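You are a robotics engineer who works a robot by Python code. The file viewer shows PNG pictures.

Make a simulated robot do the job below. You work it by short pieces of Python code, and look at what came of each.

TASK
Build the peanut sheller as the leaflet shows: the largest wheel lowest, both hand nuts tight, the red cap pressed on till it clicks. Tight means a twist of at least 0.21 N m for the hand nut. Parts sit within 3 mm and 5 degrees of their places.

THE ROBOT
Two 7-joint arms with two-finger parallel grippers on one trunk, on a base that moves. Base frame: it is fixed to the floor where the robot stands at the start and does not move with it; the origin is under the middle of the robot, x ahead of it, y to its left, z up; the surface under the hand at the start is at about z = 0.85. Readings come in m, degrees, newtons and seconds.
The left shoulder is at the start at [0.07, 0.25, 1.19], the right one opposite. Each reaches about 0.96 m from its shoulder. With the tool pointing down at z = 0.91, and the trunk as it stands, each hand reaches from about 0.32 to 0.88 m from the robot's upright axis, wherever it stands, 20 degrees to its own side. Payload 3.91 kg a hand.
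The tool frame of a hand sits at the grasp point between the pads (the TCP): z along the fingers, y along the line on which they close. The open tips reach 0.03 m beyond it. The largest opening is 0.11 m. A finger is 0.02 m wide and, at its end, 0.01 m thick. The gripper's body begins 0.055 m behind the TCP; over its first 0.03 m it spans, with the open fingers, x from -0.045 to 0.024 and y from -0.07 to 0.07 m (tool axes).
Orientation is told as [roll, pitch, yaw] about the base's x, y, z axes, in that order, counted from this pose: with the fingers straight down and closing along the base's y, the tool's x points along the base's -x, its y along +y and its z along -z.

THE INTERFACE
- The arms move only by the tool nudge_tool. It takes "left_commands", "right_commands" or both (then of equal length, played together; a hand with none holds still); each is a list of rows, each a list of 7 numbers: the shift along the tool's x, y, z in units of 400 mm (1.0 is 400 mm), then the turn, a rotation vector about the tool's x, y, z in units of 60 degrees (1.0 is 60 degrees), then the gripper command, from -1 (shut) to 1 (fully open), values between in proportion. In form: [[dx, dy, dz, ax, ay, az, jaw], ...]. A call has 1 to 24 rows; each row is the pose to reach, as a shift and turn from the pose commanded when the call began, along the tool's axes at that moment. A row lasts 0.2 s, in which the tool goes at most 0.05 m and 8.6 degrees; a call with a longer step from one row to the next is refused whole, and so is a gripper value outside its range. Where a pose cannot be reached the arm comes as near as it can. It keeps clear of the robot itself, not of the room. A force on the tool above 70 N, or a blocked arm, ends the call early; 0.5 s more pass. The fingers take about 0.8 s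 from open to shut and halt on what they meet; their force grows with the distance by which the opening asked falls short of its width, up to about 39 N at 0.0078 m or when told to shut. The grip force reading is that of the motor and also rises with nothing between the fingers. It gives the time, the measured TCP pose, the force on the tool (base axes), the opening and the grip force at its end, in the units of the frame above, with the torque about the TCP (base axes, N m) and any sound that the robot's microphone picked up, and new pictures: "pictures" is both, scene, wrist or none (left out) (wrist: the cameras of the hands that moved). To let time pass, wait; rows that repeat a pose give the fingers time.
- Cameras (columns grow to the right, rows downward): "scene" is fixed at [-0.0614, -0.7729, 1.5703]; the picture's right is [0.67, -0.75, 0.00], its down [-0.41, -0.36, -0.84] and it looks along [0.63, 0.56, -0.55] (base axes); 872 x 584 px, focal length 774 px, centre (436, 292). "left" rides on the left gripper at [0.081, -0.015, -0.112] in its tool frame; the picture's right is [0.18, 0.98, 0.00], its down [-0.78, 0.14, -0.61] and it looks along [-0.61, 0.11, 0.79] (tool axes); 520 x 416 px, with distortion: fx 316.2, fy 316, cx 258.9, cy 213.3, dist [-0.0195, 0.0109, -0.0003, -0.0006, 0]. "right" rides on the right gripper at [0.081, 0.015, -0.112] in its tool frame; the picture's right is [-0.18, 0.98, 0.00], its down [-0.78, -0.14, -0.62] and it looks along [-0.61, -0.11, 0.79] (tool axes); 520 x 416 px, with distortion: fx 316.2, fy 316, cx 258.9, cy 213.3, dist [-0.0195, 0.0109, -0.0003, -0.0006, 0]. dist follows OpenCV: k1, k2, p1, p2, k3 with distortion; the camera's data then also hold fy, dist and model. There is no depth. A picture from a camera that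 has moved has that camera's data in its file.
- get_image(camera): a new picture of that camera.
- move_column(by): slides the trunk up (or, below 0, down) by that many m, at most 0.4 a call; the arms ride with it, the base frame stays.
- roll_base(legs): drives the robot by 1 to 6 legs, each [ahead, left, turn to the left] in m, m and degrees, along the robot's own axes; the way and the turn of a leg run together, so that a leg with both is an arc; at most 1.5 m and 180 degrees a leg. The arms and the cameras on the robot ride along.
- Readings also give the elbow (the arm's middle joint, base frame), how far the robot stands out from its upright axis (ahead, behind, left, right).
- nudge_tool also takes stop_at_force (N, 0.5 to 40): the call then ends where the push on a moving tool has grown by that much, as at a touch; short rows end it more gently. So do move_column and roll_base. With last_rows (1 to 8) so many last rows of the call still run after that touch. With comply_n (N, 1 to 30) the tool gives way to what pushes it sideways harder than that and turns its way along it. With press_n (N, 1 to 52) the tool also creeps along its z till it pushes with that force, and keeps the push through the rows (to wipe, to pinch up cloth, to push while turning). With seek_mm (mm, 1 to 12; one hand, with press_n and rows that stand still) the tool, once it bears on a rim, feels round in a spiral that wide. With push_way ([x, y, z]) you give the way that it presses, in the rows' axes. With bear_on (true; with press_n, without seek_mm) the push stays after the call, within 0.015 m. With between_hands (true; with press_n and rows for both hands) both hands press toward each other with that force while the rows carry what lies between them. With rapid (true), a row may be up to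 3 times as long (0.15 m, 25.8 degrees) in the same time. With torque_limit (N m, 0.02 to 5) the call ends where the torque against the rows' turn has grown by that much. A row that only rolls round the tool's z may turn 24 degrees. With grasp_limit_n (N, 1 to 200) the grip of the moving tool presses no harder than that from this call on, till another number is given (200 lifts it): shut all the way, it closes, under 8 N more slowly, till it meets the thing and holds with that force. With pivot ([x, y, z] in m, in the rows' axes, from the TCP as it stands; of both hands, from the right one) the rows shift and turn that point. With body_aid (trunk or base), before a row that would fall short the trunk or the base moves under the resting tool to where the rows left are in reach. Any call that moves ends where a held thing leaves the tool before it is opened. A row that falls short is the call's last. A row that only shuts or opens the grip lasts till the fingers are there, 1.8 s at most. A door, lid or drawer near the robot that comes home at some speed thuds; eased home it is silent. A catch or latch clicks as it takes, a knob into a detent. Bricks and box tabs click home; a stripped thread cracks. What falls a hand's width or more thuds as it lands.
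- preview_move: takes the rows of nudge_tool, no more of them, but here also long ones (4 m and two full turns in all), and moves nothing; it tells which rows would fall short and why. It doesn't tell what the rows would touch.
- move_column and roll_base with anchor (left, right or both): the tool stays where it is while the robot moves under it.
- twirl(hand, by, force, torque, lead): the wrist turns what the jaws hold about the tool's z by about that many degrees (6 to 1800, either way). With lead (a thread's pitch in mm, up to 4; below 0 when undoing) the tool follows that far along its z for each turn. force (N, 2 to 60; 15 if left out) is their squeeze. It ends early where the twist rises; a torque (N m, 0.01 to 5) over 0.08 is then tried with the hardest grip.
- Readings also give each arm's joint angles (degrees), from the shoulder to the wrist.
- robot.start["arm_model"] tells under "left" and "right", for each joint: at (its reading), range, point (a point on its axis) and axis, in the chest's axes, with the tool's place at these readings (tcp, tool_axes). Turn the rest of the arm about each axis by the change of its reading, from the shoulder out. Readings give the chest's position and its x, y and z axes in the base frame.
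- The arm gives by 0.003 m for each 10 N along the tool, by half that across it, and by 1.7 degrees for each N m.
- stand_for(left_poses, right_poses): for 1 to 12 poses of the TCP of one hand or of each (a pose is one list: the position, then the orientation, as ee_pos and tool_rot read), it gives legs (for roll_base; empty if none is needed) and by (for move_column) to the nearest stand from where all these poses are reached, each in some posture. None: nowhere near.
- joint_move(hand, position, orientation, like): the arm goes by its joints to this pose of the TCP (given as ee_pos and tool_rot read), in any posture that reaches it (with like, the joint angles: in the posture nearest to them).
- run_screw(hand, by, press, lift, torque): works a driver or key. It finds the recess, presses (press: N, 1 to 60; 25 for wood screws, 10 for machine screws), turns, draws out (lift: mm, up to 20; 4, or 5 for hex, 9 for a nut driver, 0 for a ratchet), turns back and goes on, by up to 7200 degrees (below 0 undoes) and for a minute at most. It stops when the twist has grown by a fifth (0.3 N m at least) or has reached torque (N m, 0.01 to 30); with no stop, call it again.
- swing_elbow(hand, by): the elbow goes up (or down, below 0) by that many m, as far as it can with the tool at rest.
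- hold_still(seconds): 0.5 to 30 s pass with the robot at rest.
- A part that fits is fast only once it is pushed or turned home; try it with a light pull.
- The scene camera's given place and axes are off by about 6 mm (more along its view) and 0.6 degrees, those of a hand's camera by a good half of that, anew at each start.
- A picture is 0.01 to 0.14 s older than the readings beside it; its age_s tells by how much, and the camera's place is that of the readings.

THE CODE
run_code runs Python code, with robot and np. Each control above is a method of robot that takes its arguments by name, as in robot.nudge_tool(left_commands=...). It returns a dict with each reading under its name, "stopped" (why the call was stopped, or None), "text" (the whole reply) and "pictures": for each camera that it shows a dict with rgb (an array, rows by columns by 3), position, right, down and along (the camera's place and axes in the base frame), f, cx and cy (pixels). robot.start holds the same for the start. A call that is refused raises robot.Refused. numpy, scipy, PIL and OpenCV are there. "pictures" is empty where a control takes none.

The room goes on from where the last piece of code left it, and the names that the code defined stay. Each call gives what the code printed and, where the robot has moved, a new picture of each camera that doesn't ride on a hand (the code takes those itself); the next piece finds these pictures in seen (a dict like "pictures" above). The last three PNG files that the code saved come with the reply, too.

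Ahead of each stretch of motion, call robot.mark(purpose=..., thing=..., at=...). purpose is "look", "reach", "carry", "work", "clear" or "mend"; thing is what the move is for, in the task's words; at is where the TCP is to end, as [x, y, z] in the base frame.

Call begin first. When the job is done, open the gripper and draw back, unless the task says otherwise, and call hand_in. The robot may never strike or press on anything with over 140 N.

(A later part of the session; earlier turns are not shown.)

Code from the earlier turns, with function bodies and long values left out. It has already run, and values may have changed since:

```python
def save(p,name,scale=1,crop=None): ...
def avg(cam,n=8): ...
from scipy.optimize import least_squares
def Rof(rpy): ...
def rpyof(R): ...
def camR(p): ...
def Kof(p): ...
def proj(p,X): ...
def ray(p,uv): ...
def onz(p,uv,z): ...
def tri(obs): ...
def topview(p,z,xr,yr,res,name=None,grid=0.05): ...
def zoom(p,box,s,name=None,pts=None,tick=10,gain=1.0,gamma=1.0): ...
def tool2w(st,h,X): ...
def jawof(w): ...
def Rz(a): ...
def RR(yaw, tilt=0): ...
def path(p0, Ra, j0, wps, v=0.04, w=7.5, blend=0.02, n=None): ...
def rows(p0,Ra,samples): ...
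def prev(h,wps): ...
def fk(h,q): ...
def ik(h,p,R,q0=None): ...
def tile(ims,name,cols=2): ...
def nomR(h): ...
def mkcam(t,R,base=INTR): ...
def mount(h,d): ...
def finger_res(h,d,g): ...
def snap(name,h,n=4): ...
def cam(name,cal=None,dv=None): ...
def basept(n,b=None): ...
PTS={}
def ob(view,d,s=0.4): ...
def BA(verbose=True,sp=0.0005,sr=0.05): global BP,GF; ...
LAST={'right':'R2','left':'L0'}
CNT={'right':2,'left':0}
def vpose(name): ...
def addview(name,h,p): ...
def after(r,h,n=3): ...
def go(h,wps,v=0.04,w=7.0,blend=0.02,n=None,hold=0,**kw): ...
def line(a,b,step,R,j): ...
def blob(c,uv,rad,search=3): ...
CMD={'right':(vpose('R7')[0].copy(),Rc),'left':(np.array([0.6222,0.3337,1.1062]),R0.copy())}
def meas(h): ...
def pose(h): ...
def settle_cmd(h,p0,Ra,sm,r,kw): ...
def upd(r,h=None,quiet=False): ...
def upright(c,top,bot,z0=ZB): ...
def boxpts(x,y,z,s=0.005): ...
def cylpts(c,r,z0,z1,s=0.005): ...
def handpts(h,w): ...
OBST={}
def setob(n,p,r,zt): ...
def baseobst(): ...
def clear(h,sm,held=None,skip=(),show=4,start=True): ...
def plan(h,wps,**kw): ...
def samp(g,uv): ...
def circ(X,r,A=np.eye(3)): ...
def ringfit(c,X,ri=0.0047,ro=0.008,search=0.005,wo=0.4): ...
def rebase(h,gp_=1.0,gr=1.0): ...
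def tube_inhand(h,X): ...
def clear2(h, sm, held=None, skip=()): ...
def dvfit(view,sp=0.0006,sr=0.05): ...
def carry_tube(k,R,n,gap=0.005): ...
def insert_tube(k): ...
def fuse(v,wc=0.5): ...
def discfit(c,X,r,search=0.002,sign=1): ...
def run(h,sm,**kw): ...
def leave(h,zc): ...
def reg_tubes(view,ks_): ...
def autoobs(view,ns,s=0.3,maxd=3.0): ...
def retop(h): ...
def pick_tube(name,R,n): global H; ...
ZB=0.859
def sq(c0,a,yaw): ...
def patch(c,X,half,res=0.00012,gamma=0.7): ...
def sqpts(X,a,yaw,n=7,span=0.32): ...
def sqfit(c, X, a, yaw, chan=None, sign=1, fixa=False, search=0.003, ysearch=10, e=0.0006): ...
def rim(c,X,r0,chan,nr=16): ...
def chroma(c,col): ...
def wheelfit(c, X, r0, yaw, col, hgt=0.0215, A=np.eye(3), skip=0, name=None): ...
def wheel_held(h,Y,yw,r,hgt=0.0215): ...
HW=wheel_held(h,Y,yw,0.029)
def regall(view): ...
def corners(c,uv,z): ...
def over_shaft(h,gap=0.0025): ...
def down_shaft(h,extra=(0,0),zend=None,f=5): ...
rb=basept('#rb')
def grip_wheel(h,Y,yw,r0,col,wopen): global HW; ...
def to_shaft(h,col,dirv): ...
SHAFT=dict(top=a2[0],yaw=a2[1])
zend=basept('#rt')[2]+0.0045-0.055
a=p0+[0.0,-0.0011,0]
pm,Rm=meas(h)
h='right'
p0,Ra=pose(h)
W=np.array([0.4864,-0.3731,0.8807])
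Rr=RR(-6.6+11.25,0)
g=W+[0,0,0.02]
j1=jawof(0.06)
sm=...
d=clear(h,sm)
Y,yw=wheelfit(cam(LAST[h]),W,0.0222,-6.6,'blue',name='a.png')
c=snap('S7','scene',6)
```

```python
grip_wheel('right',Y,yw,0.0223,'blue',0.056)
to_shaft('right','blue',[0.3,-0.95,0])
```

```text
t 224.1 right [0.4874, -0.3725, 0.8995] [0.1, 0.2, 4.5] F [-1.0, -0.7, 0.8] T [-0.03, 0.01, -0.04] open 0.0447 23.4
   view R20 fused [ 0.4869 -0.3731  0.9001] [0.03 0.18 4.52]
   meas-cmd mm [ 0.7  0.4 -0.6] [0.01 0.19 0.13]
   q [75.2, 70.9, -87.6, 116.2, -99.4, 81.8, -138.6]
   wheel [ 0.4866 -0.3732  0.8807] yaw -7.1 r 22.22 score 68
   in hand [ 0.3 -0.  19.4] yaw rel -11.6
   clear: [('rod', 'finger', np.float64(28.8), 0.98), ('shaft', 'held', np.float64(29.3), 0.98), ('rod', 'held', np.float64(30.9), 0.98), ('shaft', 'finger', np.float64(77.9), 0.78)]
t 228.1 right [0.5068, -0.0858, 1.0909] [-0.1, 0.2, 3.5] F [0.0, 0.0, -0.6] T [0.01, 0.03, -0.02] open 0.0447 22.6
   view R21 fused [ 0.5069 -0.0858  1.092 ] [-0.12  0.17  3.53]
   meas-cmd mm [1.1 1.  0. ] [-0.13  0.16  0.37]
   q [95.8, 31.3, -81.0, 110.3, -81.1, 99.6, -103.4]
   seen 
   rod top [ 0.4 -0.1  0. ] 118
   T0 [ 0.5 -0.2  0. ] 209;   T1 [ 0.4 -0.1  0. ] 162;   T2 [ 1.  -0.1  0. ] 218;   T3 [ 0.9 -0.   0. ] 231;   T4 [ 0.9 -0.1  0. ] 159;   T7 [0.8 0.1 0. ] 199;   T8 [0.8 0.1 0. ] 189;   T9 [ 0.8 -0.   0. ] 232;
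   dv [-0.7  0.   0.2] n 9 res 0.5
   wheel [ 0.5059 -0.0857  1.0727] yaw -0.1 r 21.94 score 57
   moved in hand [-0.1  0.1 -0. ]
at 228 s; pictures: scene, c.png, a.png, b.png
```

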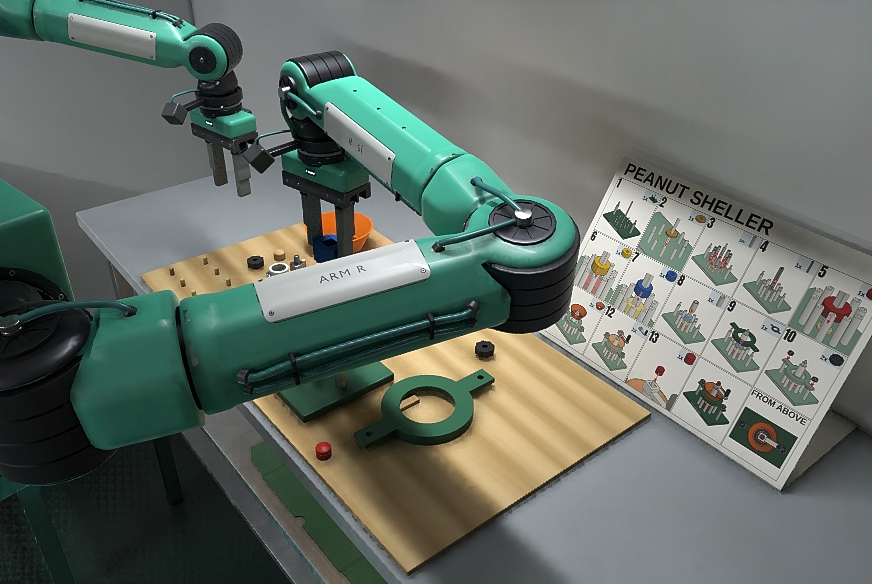

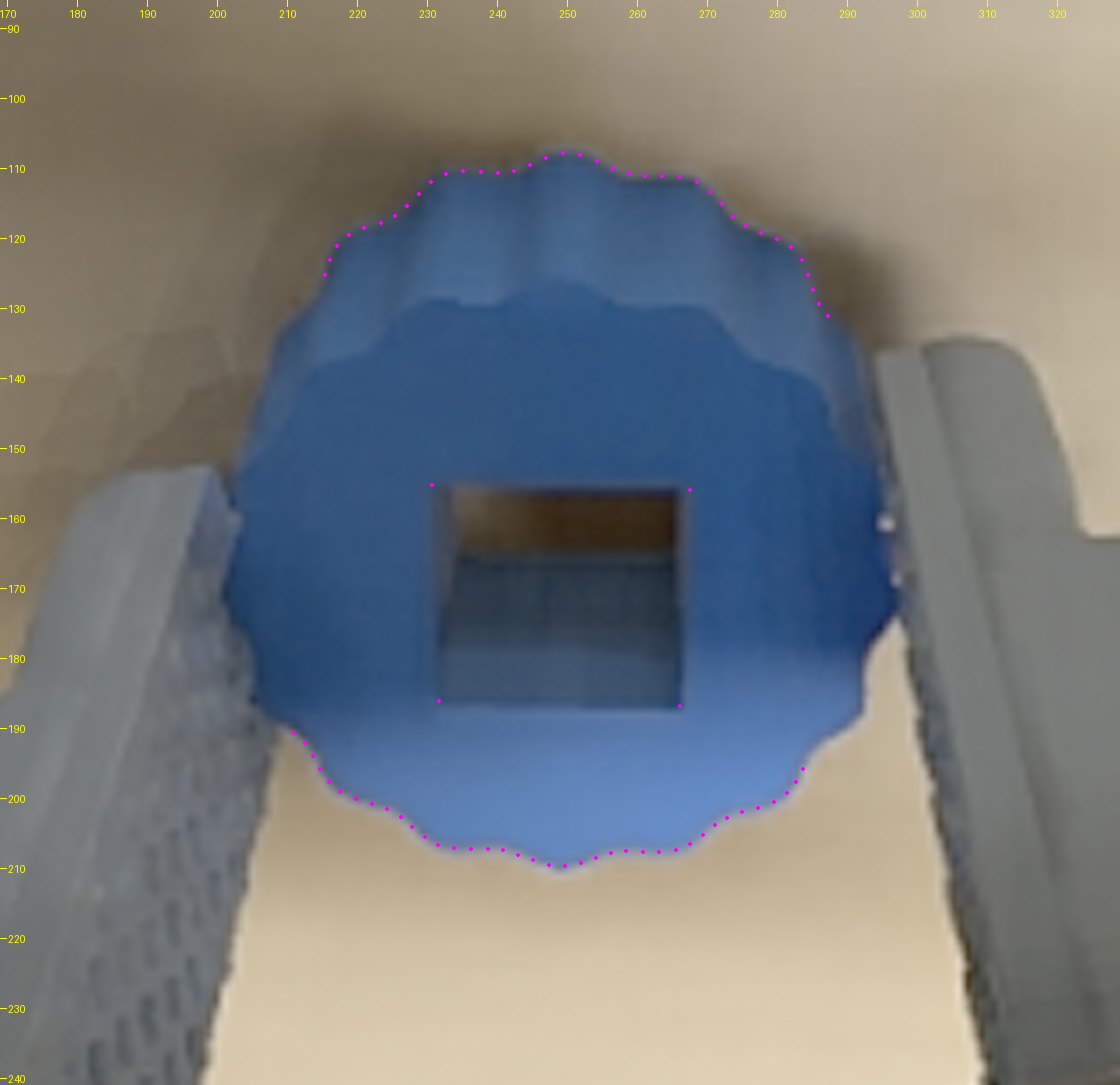

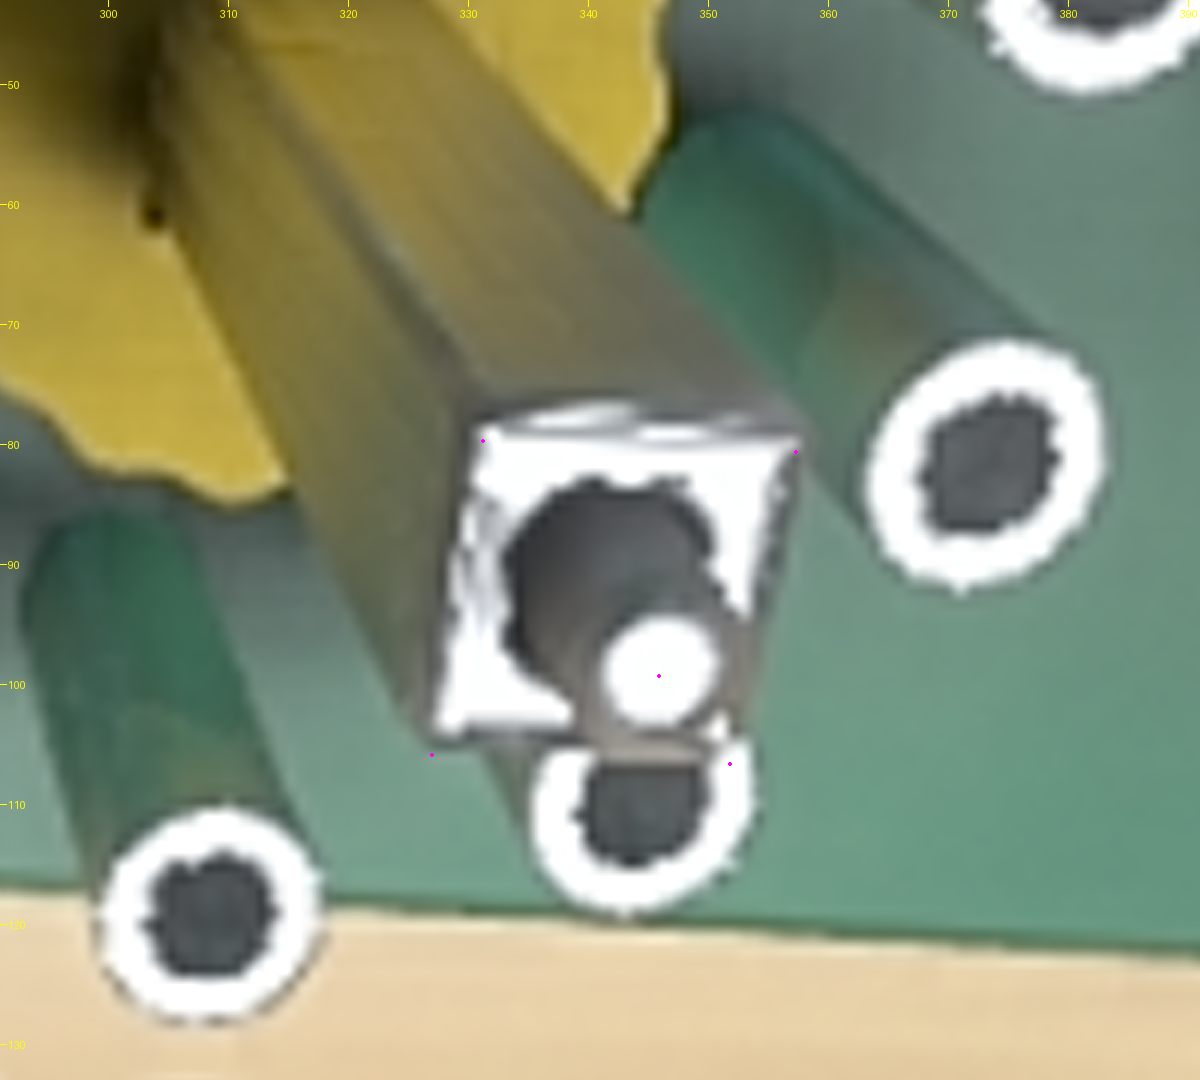

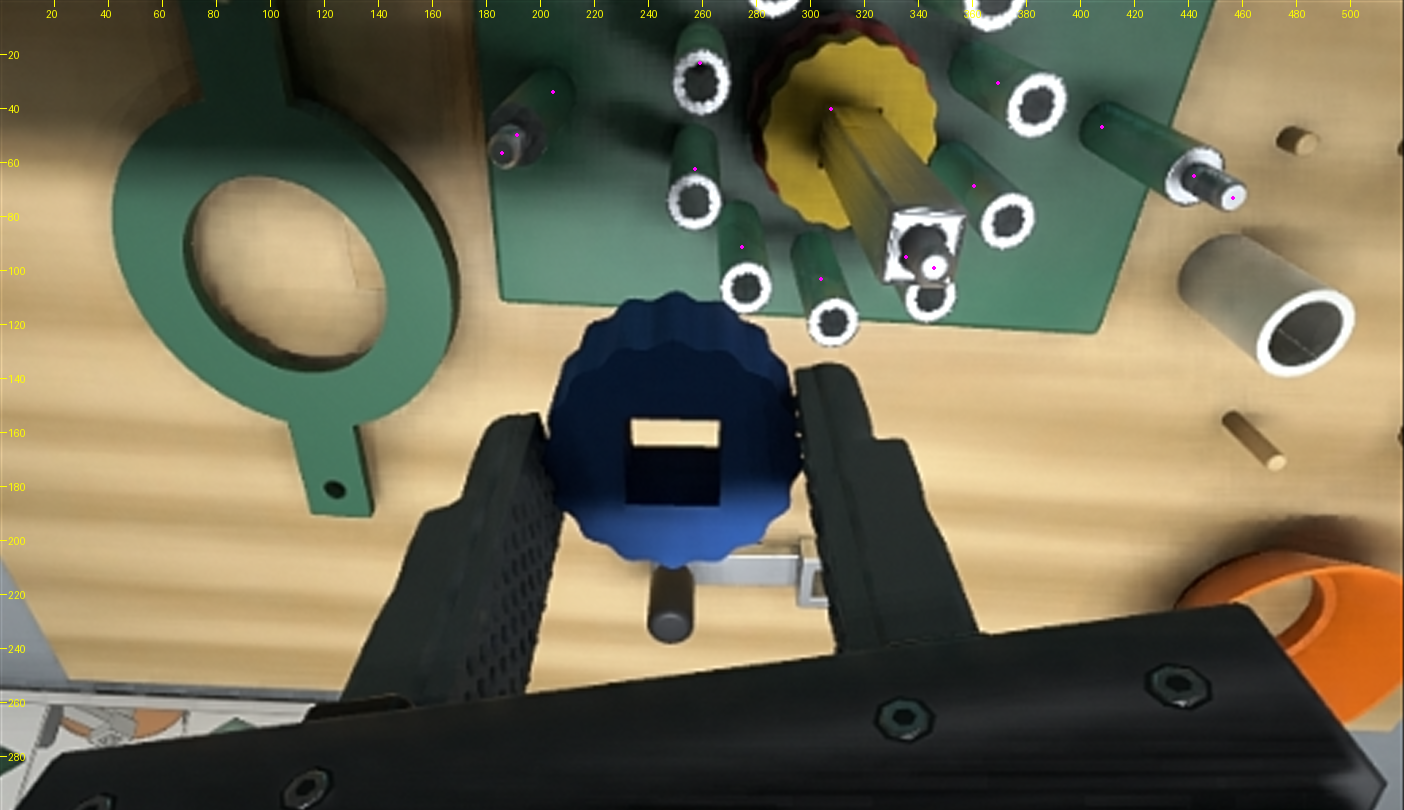

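```python
c=cam(LAST['right']); a2=corners(c,[(331.4,78.6),(357.3,79.6),(352,104.6),(327.5,103.8)],1.0285)
SHAFT=dict(top=a2[0],yaw=a2[1]); over_shaft('right',0.003)
```

```text
square [ 0.4883 -0.0342  1.0285] [13.3 13.7 13.2 13.6] [-8.1 -8.6 -8.6 -8.4]
t 230.4 right [0.4878, -0.0337, 1.0721] [0.2, -0.2, 3.0] F [1.1, -0.5, -1.0] T [0.0, 0.0, 0.02] open 0.0447 23.1
   view R22 fused [ 0.488  -0.0337  1.0729] [ 0.12 -0.19  3.03]
   meas-cmd mm [-0.6  0.5  0.4] [ 0.13 -0.19 -0.14]
   q [94.4, 24.6, -82.2, 110.5, -83.2, 97.4, -96.4]
   seen 
   rod top [2.4 3.6 0. ] 30
   T2 [ 1.3 -0.5  0. ] 213;   T3 [ 1.1 -0.4  0. ] 224;   T4 [ 1.  -0.4  0. ] 232;   T5 [ 0.9 -0.4  0. ] 136;   T8 [ 1.1 -0.8  0. ] 196;
   dv [-0.9  0.4 -0.3] n 5 res 0.3
   offset [ 1.3 -1.  -3.1] yaw 0.1
at 230 s; pictures: scene, a.png, b.png
```

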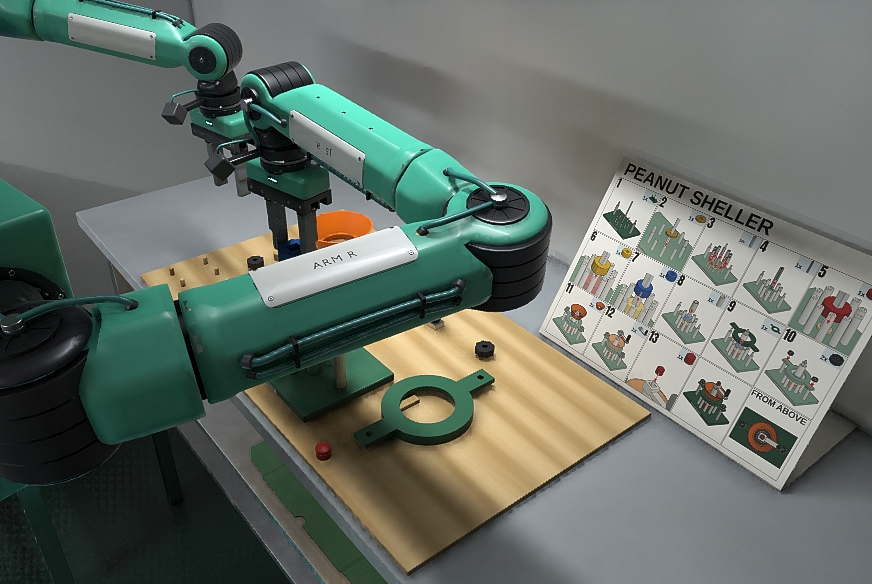

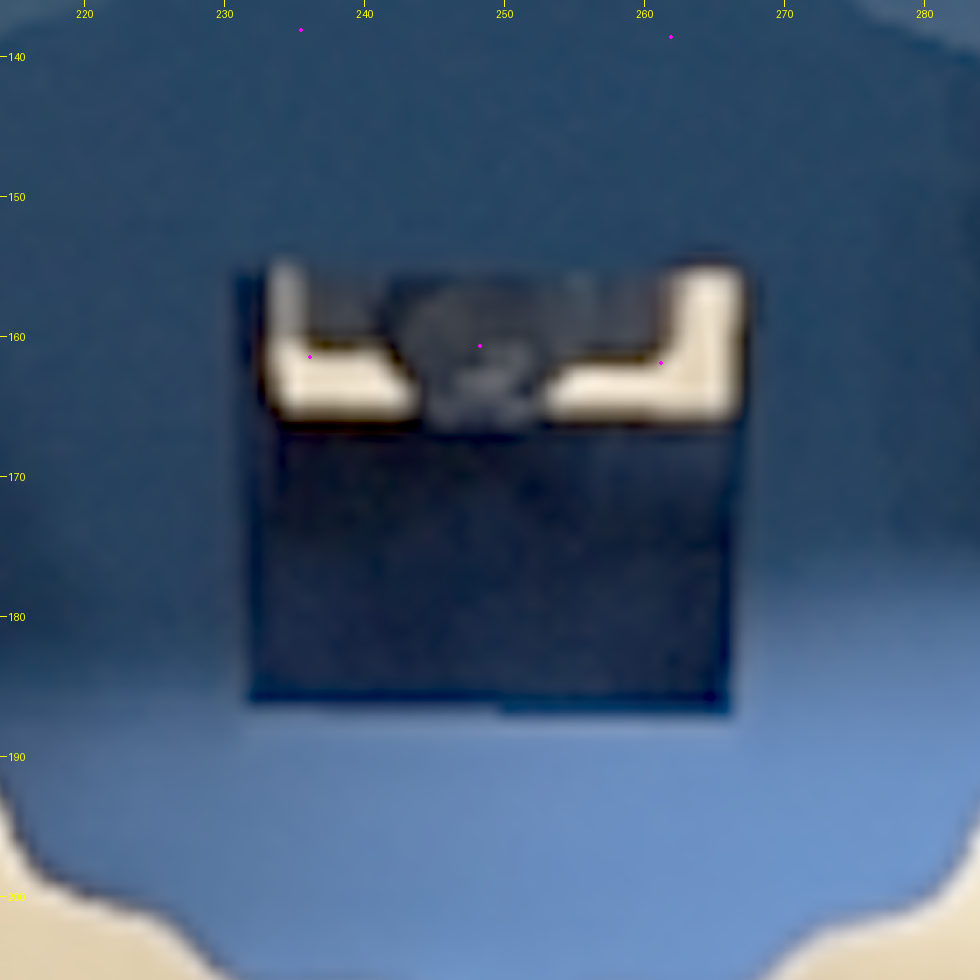

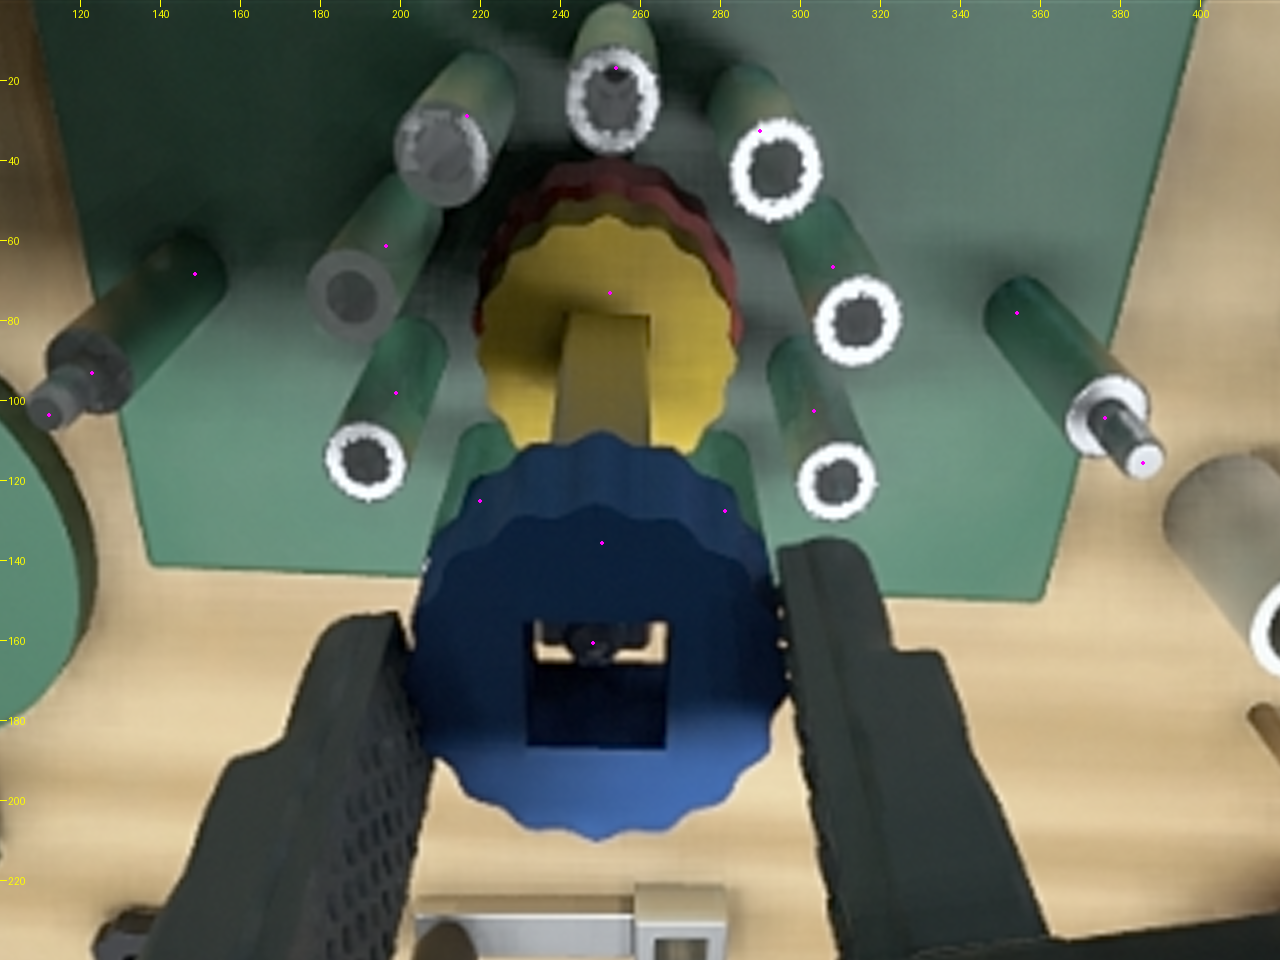

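```python
down_shaft('right',(-0.0001,0.0004),f=8)
```

```text
clear: [('rod', 'body', np.float64(4.5), 0.94), ('shaft', 'finger', np.float64(10.8), 0.56), ('shaft', 'body', np.float64(13.3), 0.94), ('tube8', 'finger', np.float64(15.2), 0.94)]
t 235.3 right [0.4907, -0.034, 0.9884] [0.2, -0.2, 3.0] F [0.1, -0.4, -0.9] T [-0.02, 0.01, -0.03] open 0.0447 23.2
   view R23 fused [ 0.4898 -0.0343  0.9884] [ 0.17 -0.11  3.02]
   meas-cmd mm [0.4 0.2 0.1] [ 0.17 -0.1  -0.15]
   q [86.9, 25.3, -87.8, 111.6, -92.6, 91.6, -96.8]
   bottom at [ 0.4896 -0.0342  0.9475]
at 235 s; pictures: scene, a.png, b.png
```

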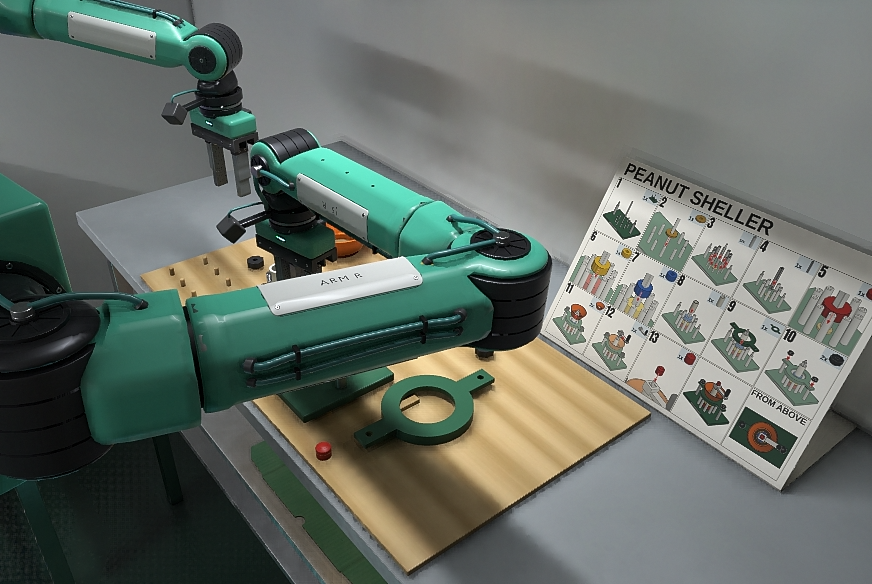

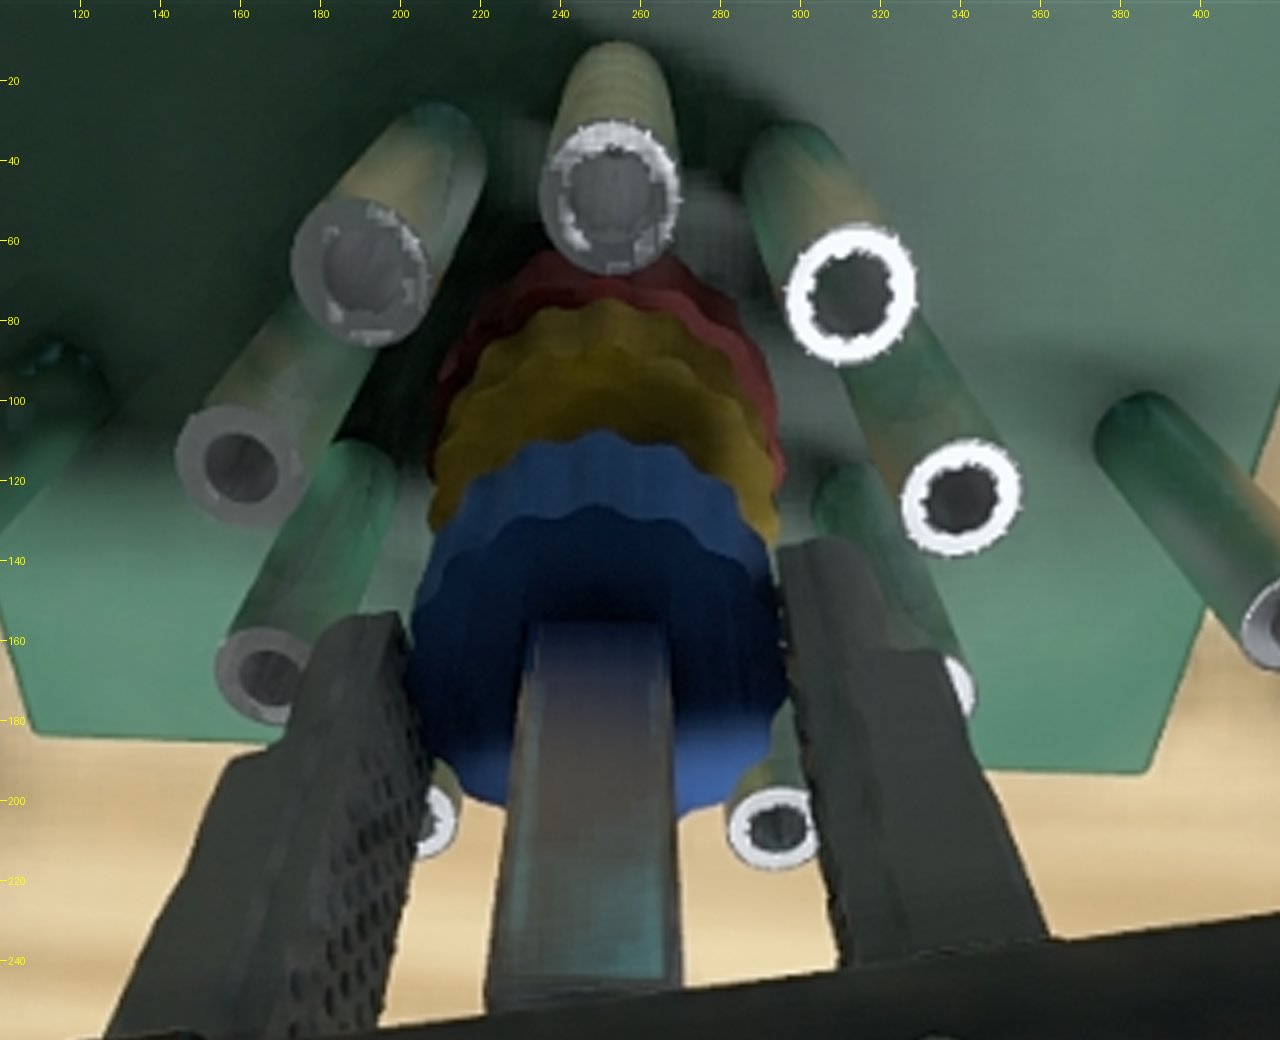

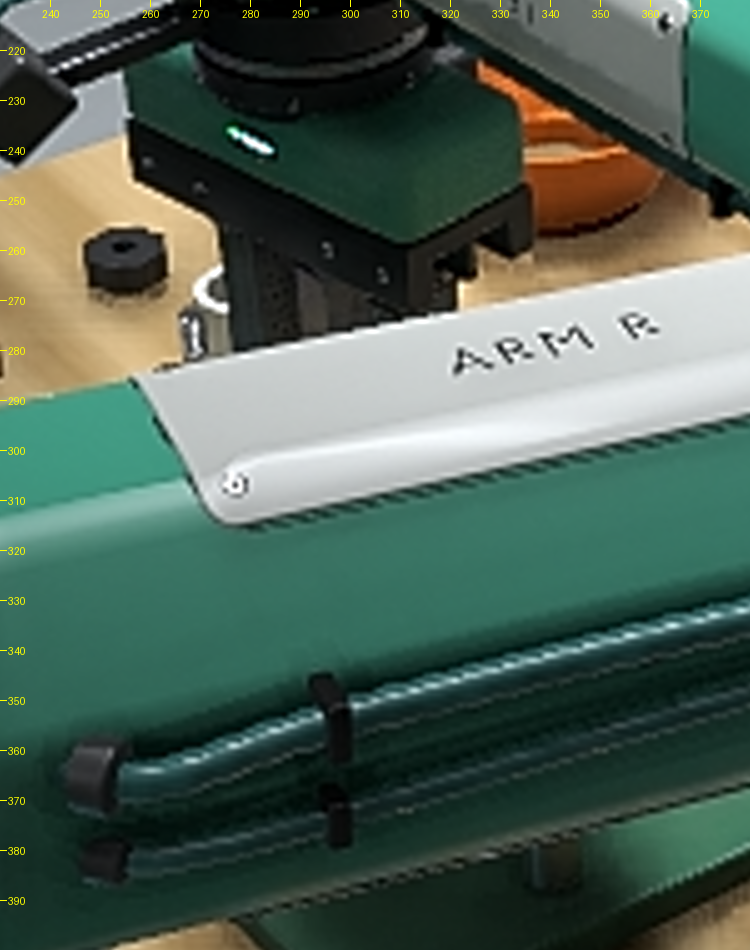

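```python
h='right'; rebase(h,0.4,0.4); p0,Ra=pose(h); j1=jawof(0.054); Rb=RR(-68.8,0); park=np.array([0.474,-0.255,1.01])
robot.mark(purpose='clear',thing='blue wheel',at=list(map(float,park)))
sm=[(p0,Ra,j1),(p0,Ra,j1)]+path(p0,Ra,j1,[(np.r_[p0[:2],1.105],Ra),([0.484,-0.14,1.09],RR(-30,0)),(park,Rb,jawof(0.045))],v=0.04,blend=0.025)
d=clear(h,sm); print(len(sm)); assert d>0.003
r=run(h,sm)
c=snap('S8','scene',6)
zoom(c,(240,230,360,400),6,'b.png',pts=proj(c,np.r_[circ(rb+[0,0,0.005+0.0645],0.0225)[::2],[basept(n) for n in('#rt','#stL','#stR')]]))
zoom(cam(LAST[h]),(0,0,520,300),2.7,'a.png',tick=20)
c=cam('L43'); print(ringfit(c,PTS['spacer'],0.012,0.016,wo=1),ringfit(cam('L2'),PTS['spacer'],0.012,0.016,wo=1)); patch(cam('L2'),PTS['spacer'],0.025,0.00006).save('c.png')
```

```text
clear: [('rod', 'body', np.float64(4.5), 0.0), ('shaft', 'body', np.float64(13.3), 0.0), ('tube8', 'finger', np.float64(14.2), 0.0), ('tube3', 'finger', np.float64(14.3), 0.0)]
16
t 240.0 right [0.4734, -0.2547, 1.0076] [0.0, -0.4, -68.7] F [-0.4, 0.7, -0.7] T [0.03, -0.02, -0.01] open 0.0447 0.0
   view R24 fused [ 0.4732 -0.2551  1.0081] [ -0.01  -0.36 -68.61]
   meas-cmd mm [-0.8 -0.1 -1.9] [-0.33 -0.12  0.19]
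   q [88.0, 58.6, -85.8, 123.8, -89.9, 92.8, -46.1]
(array([0.5691, 0.1205, 0.9223]), array([130.9967,  72.7419]), np.float64(189.04083251953125)) (array([0.5681, 0.1209, 0.9223]), array([166.7821, 144.665 ]), np.float64(204.24166870117188))
at 240 s; pictures: scene, b.png, a.png, c.png
```

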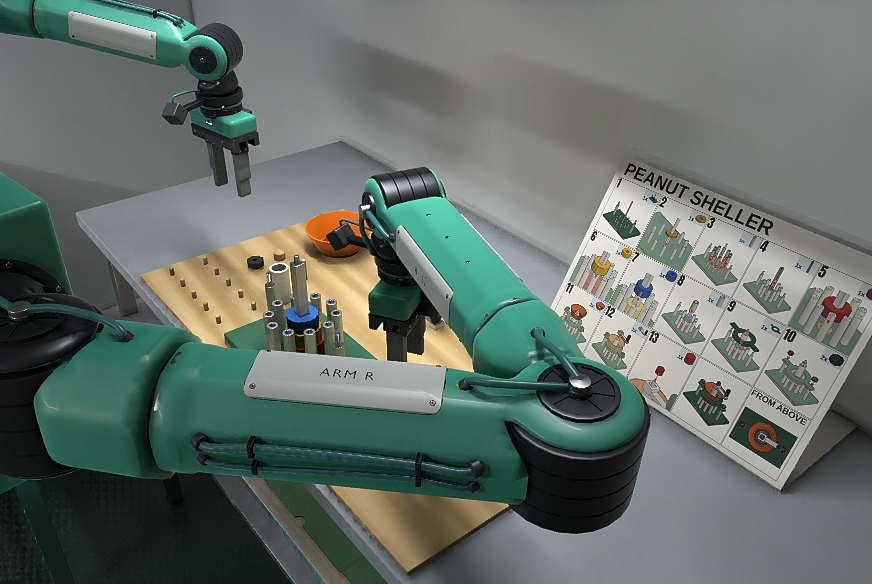

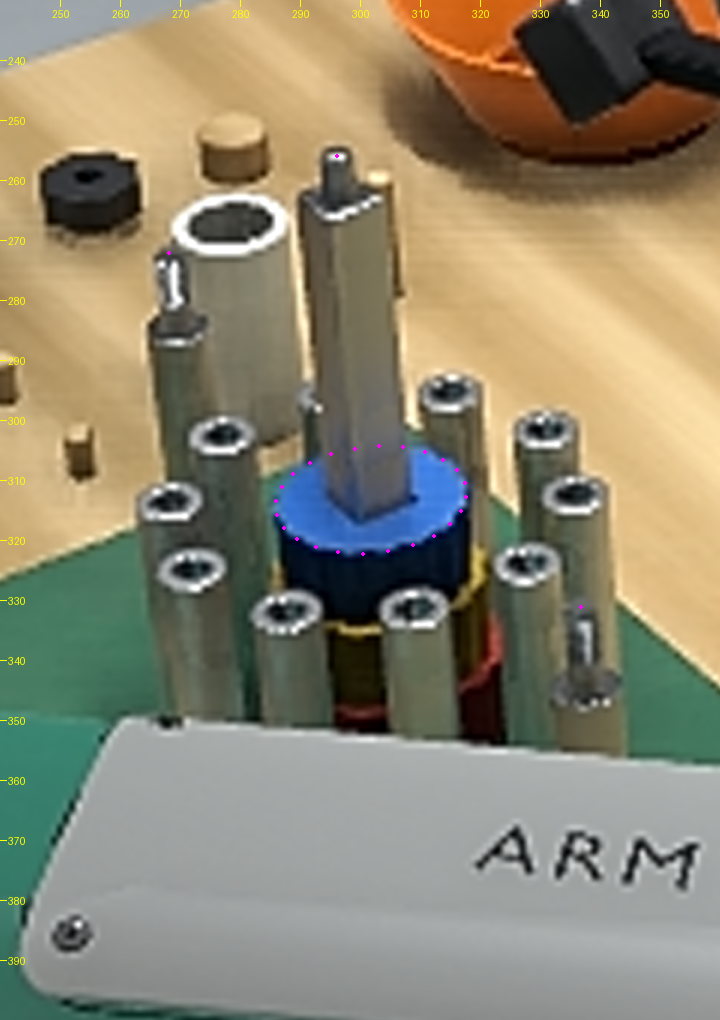

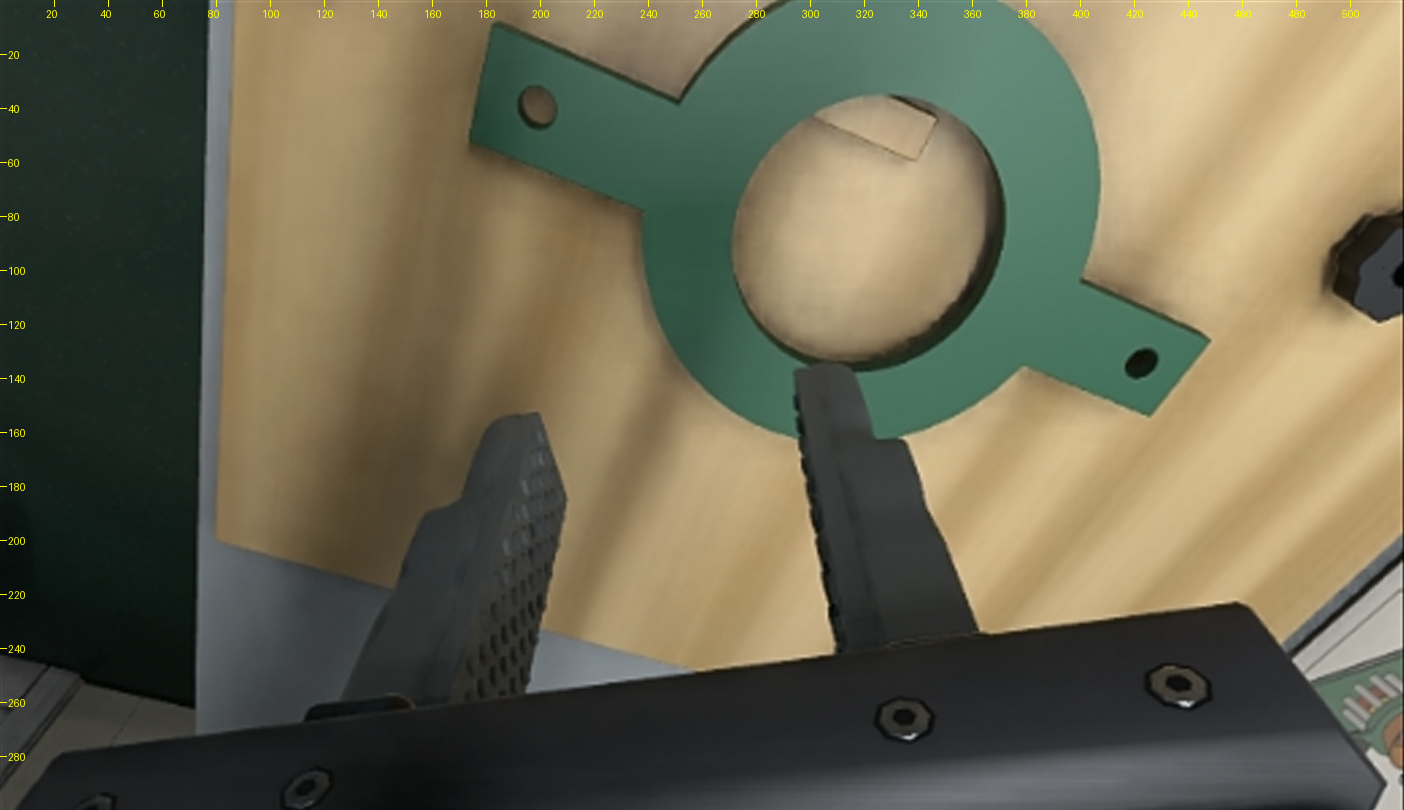

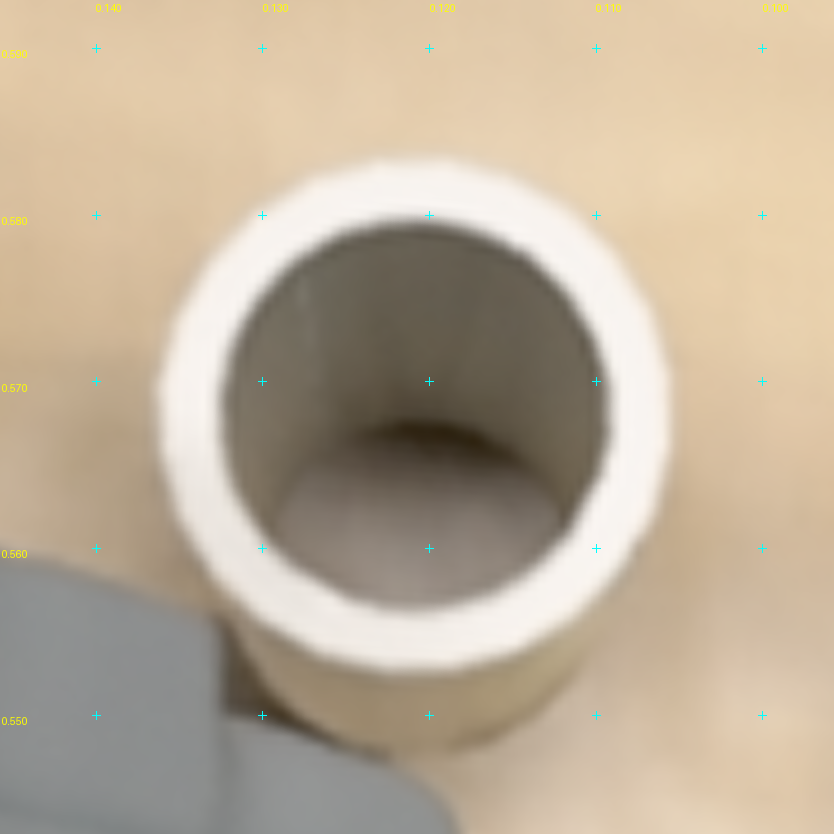

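```python
h='left'; CNT[h]+=1; LAST[h]='L%d'%CNT[h]; snap(LAST[h],h); print(meas(h)[0],CMD[h][0])
setob('wheels',rb,0.023,0.9447)
SP=np.array([0.5682,0.1208,0.9223]); Rs=RR(0,0); g=SP+[0,0,0.03-0.024]; j2=jawof(0.048)
sm=plan(h,[(g+[0,0.004,0.075],Rs,j2),(g+[0,0,0.036],Rs)],v=0.035,blend=0.025)+line(g+[0,0,0.036],g+[0,0,0.012],0.007,Rs,j2)+line(g+[0,0,0.012],g,0.004,Rs,jawof(0.043))
d=clear(h,sm); assert d>0.003
robot.mark(purpose='reach',thing='spacer tube',at=list(map(float,g)))
r=run(h,sm+[(g,Rs,-1.0)],grasp_limit_n=20)
c=cam(LAST[h]); Y,u,q=ringfit(c,SP,0.0118,0.0155,wo=0.7,search=0.003); pm,Rm=meas(h); print((Y-SP)*1e3,q)
top=Rm.T@(Y-pm); A=Rm.T; HW=dict(top=top,bot=top+A@[0,0,-0.0633],rel=0,pts=cylpts((0,0),0.0156,-0.0633,0)@A.T+top); print(HW['top'],HW['bot'])
zoom(c,(180,80,340,250),6,'a.png',pts=proj(c,np.r_[circ(Y,0.0155),circ(Y-[0,0,0.0633],0.0155)]))
```

```text
[0.5693 0.2216 1.0592] [0.57 0.22 1.06]
   clear: [('spacer', 'finger', np.float64(5.3), 0.95), ('studL', 'body', np.float64(38.9), 0.95), ('postL', 'finger', np.float64(47.5), 0.76), ('studL', 'finger', np.float64(52.0), 0.62)]
t 243.9 left [0.5678, 0.1228, 0.9276] [-0.6, 0.4, 0.3] F [0.5, 0.8, -0.3] T [-0.01, -0.02, 0.04] open 0.0296 18.5
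   view L45 fused [0.5679 0.1218 0.928 ] [-0.46  0.32  0.3 ]
   meas-cmd mm [-0.3  1.  -0.3] [-0.46  0.32  0.31]
   q [104.0, 29.7, -118.7, 102.4, 98.3, -66.2, 68.2]
[ 3.9065 -0.9124  0.    ] 18.066974639892578
[-0.0042 -0.0018  0.0057] [-0.0045 -0.0013  0.069 ]
at 244 s; pictures: scene, a.png
```

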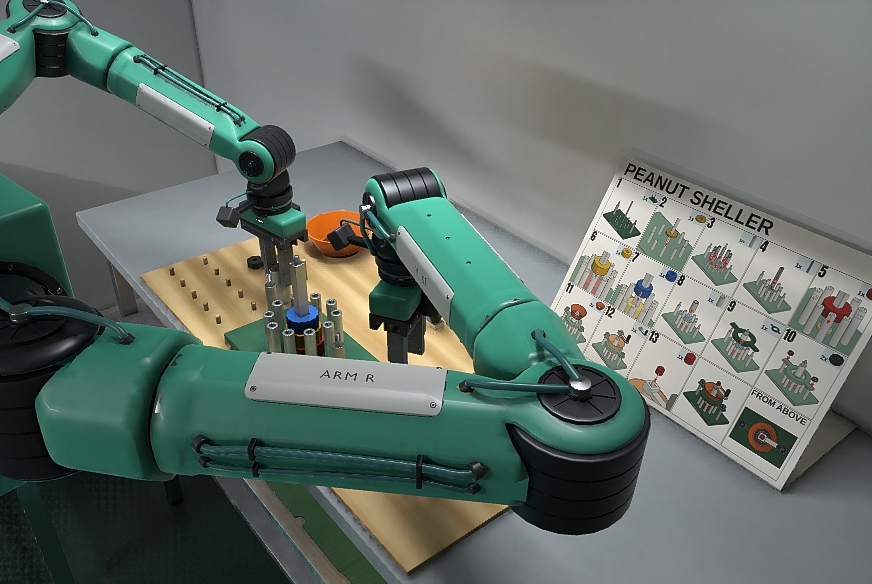

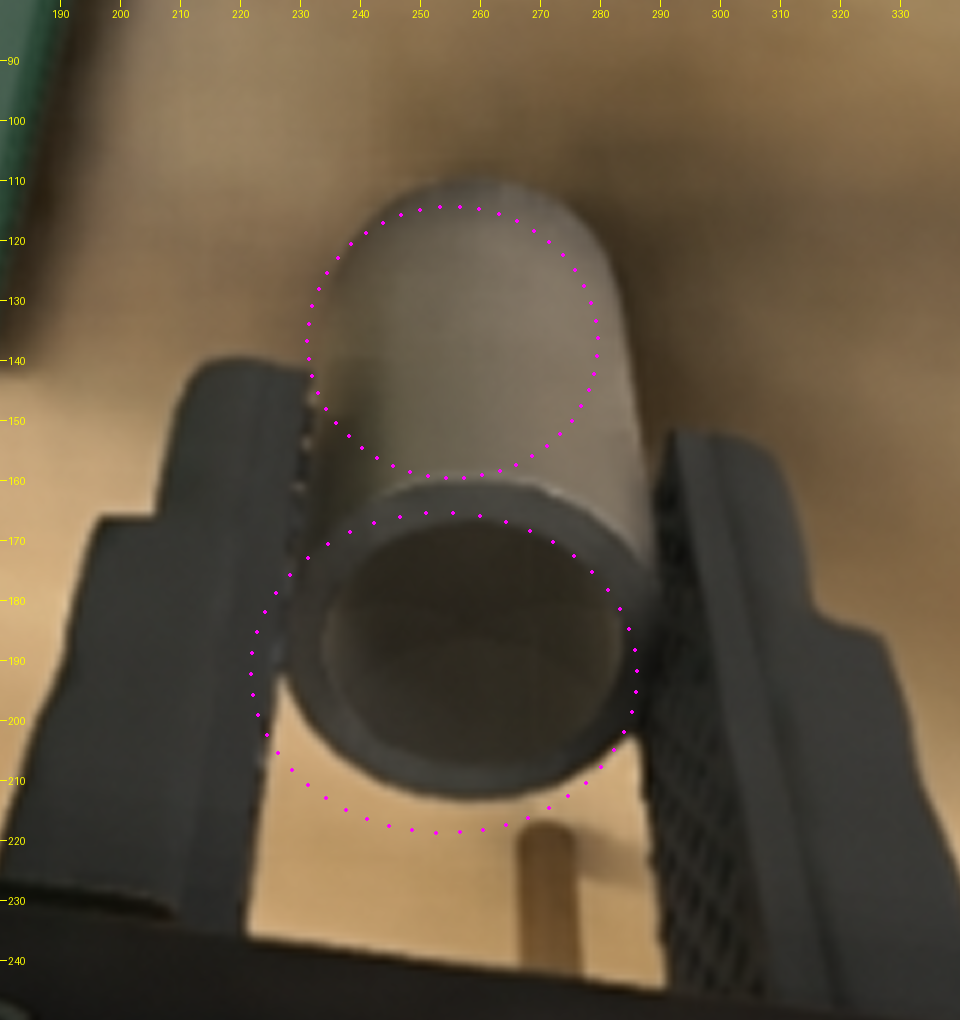

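```python
def circfit(c,uv,z,r=None):
    q=onz(c,uv,z)[:,:2]; f=lambda x:np.linalg.norm(q-x[:2],axis=1)-(x[2] if r is None else r)
    s=least_squares(f,np.r_[q.mean(0),0.015] if r is None else np.r_[q.mean(0),r],x_scale=0.01); return np.r_[s.x[:2],z],s.x[2],np.abs(s.fun).max()
T_=circfit(c,[(256,159.6),(259,213.3),(226.8,188),(235,204.5),(279,208),(270,161.3),(243,162.5),(284,170.5)],0.9223); print(T_)
q=onz(c,[(260,109.6),(246,113.5),(274,114.2),(281,123)],ZB)[:,:2]
B_=least_squares(lambda x:np.linalg.norm(q-x,axis=1)-T_[1],T_[0][:2]).x; print(B_)
top=Rm.T@(T_[0]-pm); botm=Rm.T@(np.r_[B_,ZB]-pm); print(top,botm)
botm[1]=0.5*(botm[1]+top[1]); HW=dict(top=top,bot=botm,rel=0,pts=cylpts((0,0),0.0156,0,0.0633)+top); del OBST['spacer']
rebase(h,0.5,0.9); p0,Ra=pose(h); e=np.r_[basept('#rt')[:2],1.0285]-Rs@HW['bot']
sm=plan(h,[(p0+[0,0,0.12],Rs),(np.r_[(e+0.3*(p0-e))[:2],e[2]+0.03],Rs),(e+[0,0,0.03],Rs),(e+[0,0,0.016],Rs)],v=0.035,blend=0.025)+line(e+[0,0,0.016],e+[0,0,0.003],0.003,Rs,-1)
d=clear(h,sm,held=(HW['pts'],0.03)); assert d>0.002
robot.mark(purpose='carry',thing='spacer tube onto the shaft',at=list(map(float,e-[0,0,0.084])))
r=run(h,sm); autoobs(LAST[h],[]); dvfit(LAST[h])
c=cam(LAST[h]); pm,Rm=meas(h); b=pm+Rm@HW['bot']; print((np.r_[basept('#rt')[:2],1.0285]-b)*1e3)
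zoom(c,(170,20,350,230),5.5,'a.png',pts=proj(c,np.r_[circ(b,0.0153),sq(np.r_[basept('#rt')[:2],0.9445],0.0158,-8.4),sq(np.r_[basept('#rt')[:2],1.0285],0.0158,-8.4)]))
zoom(snap('tmp','scene',6),(270,210,330,290),12,'b.png',pts=proj(cam('tmp'),circ(b,0.0153)[::2]))
```

```text
(array([0.5685, 0.1215, 0.9223]), np.float64(0.015279427165253288), np.float64(0.00024904780339322745))
[0.5685 0.1217]
[-0.0006 -0.0002  0.0057] [-0.0009  0.0005  0.069 ]
   clear: [('shaft', 'held', np.float64(3.9), 0.97), ('rod', 'held', np.float64(11.5), 0.93), ('studL', 'body', np.float64(43.7), 0.0), ('postL', 'finger', np.float64(51.7), 0.03)]
t 247.4 left [0.486, -0.0346, 1.1001] [-0.1, 0.0, 0.4] F [0.3, -0.3, -0.8] T [0.02, -0.02, 0.01] open 0.0296 17.8
   view L46 fused [ 0.4863 -0.035   1.1   ] [-0.   -0.01  0.3 ]
   meas-cmd mm [-1.6 -0.6 -0.5] [-0.   -0.01  0.3 ]
   q [119.0, 13.3, -106.3, 103.3, 115.9, -75.8, 83.0]
   seen 
   rod top [1.1 3.4 0. ] 1
   T2 [0.5 0.4 0. ] 157;   T3 [0.4 0.5 0. ] 173;   T4 [0.4 0.6 0. ] 180;   T5 [0.4 0.4 0. ] 184;   T6 [0.3 0.6 0. ] 188;   T7 [0.4 0.4 0. ] 183;   T8 [0.4 0.4 0. ] 165;   T9 [0.4 0.3 0. ] 153;
   dv [-0.3 -0.4 -0.1] n 8 res 0.3
[ 1.9768  0.9967 -2.3788]
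at 247 s; pictures: scene, a.png, b.png
```

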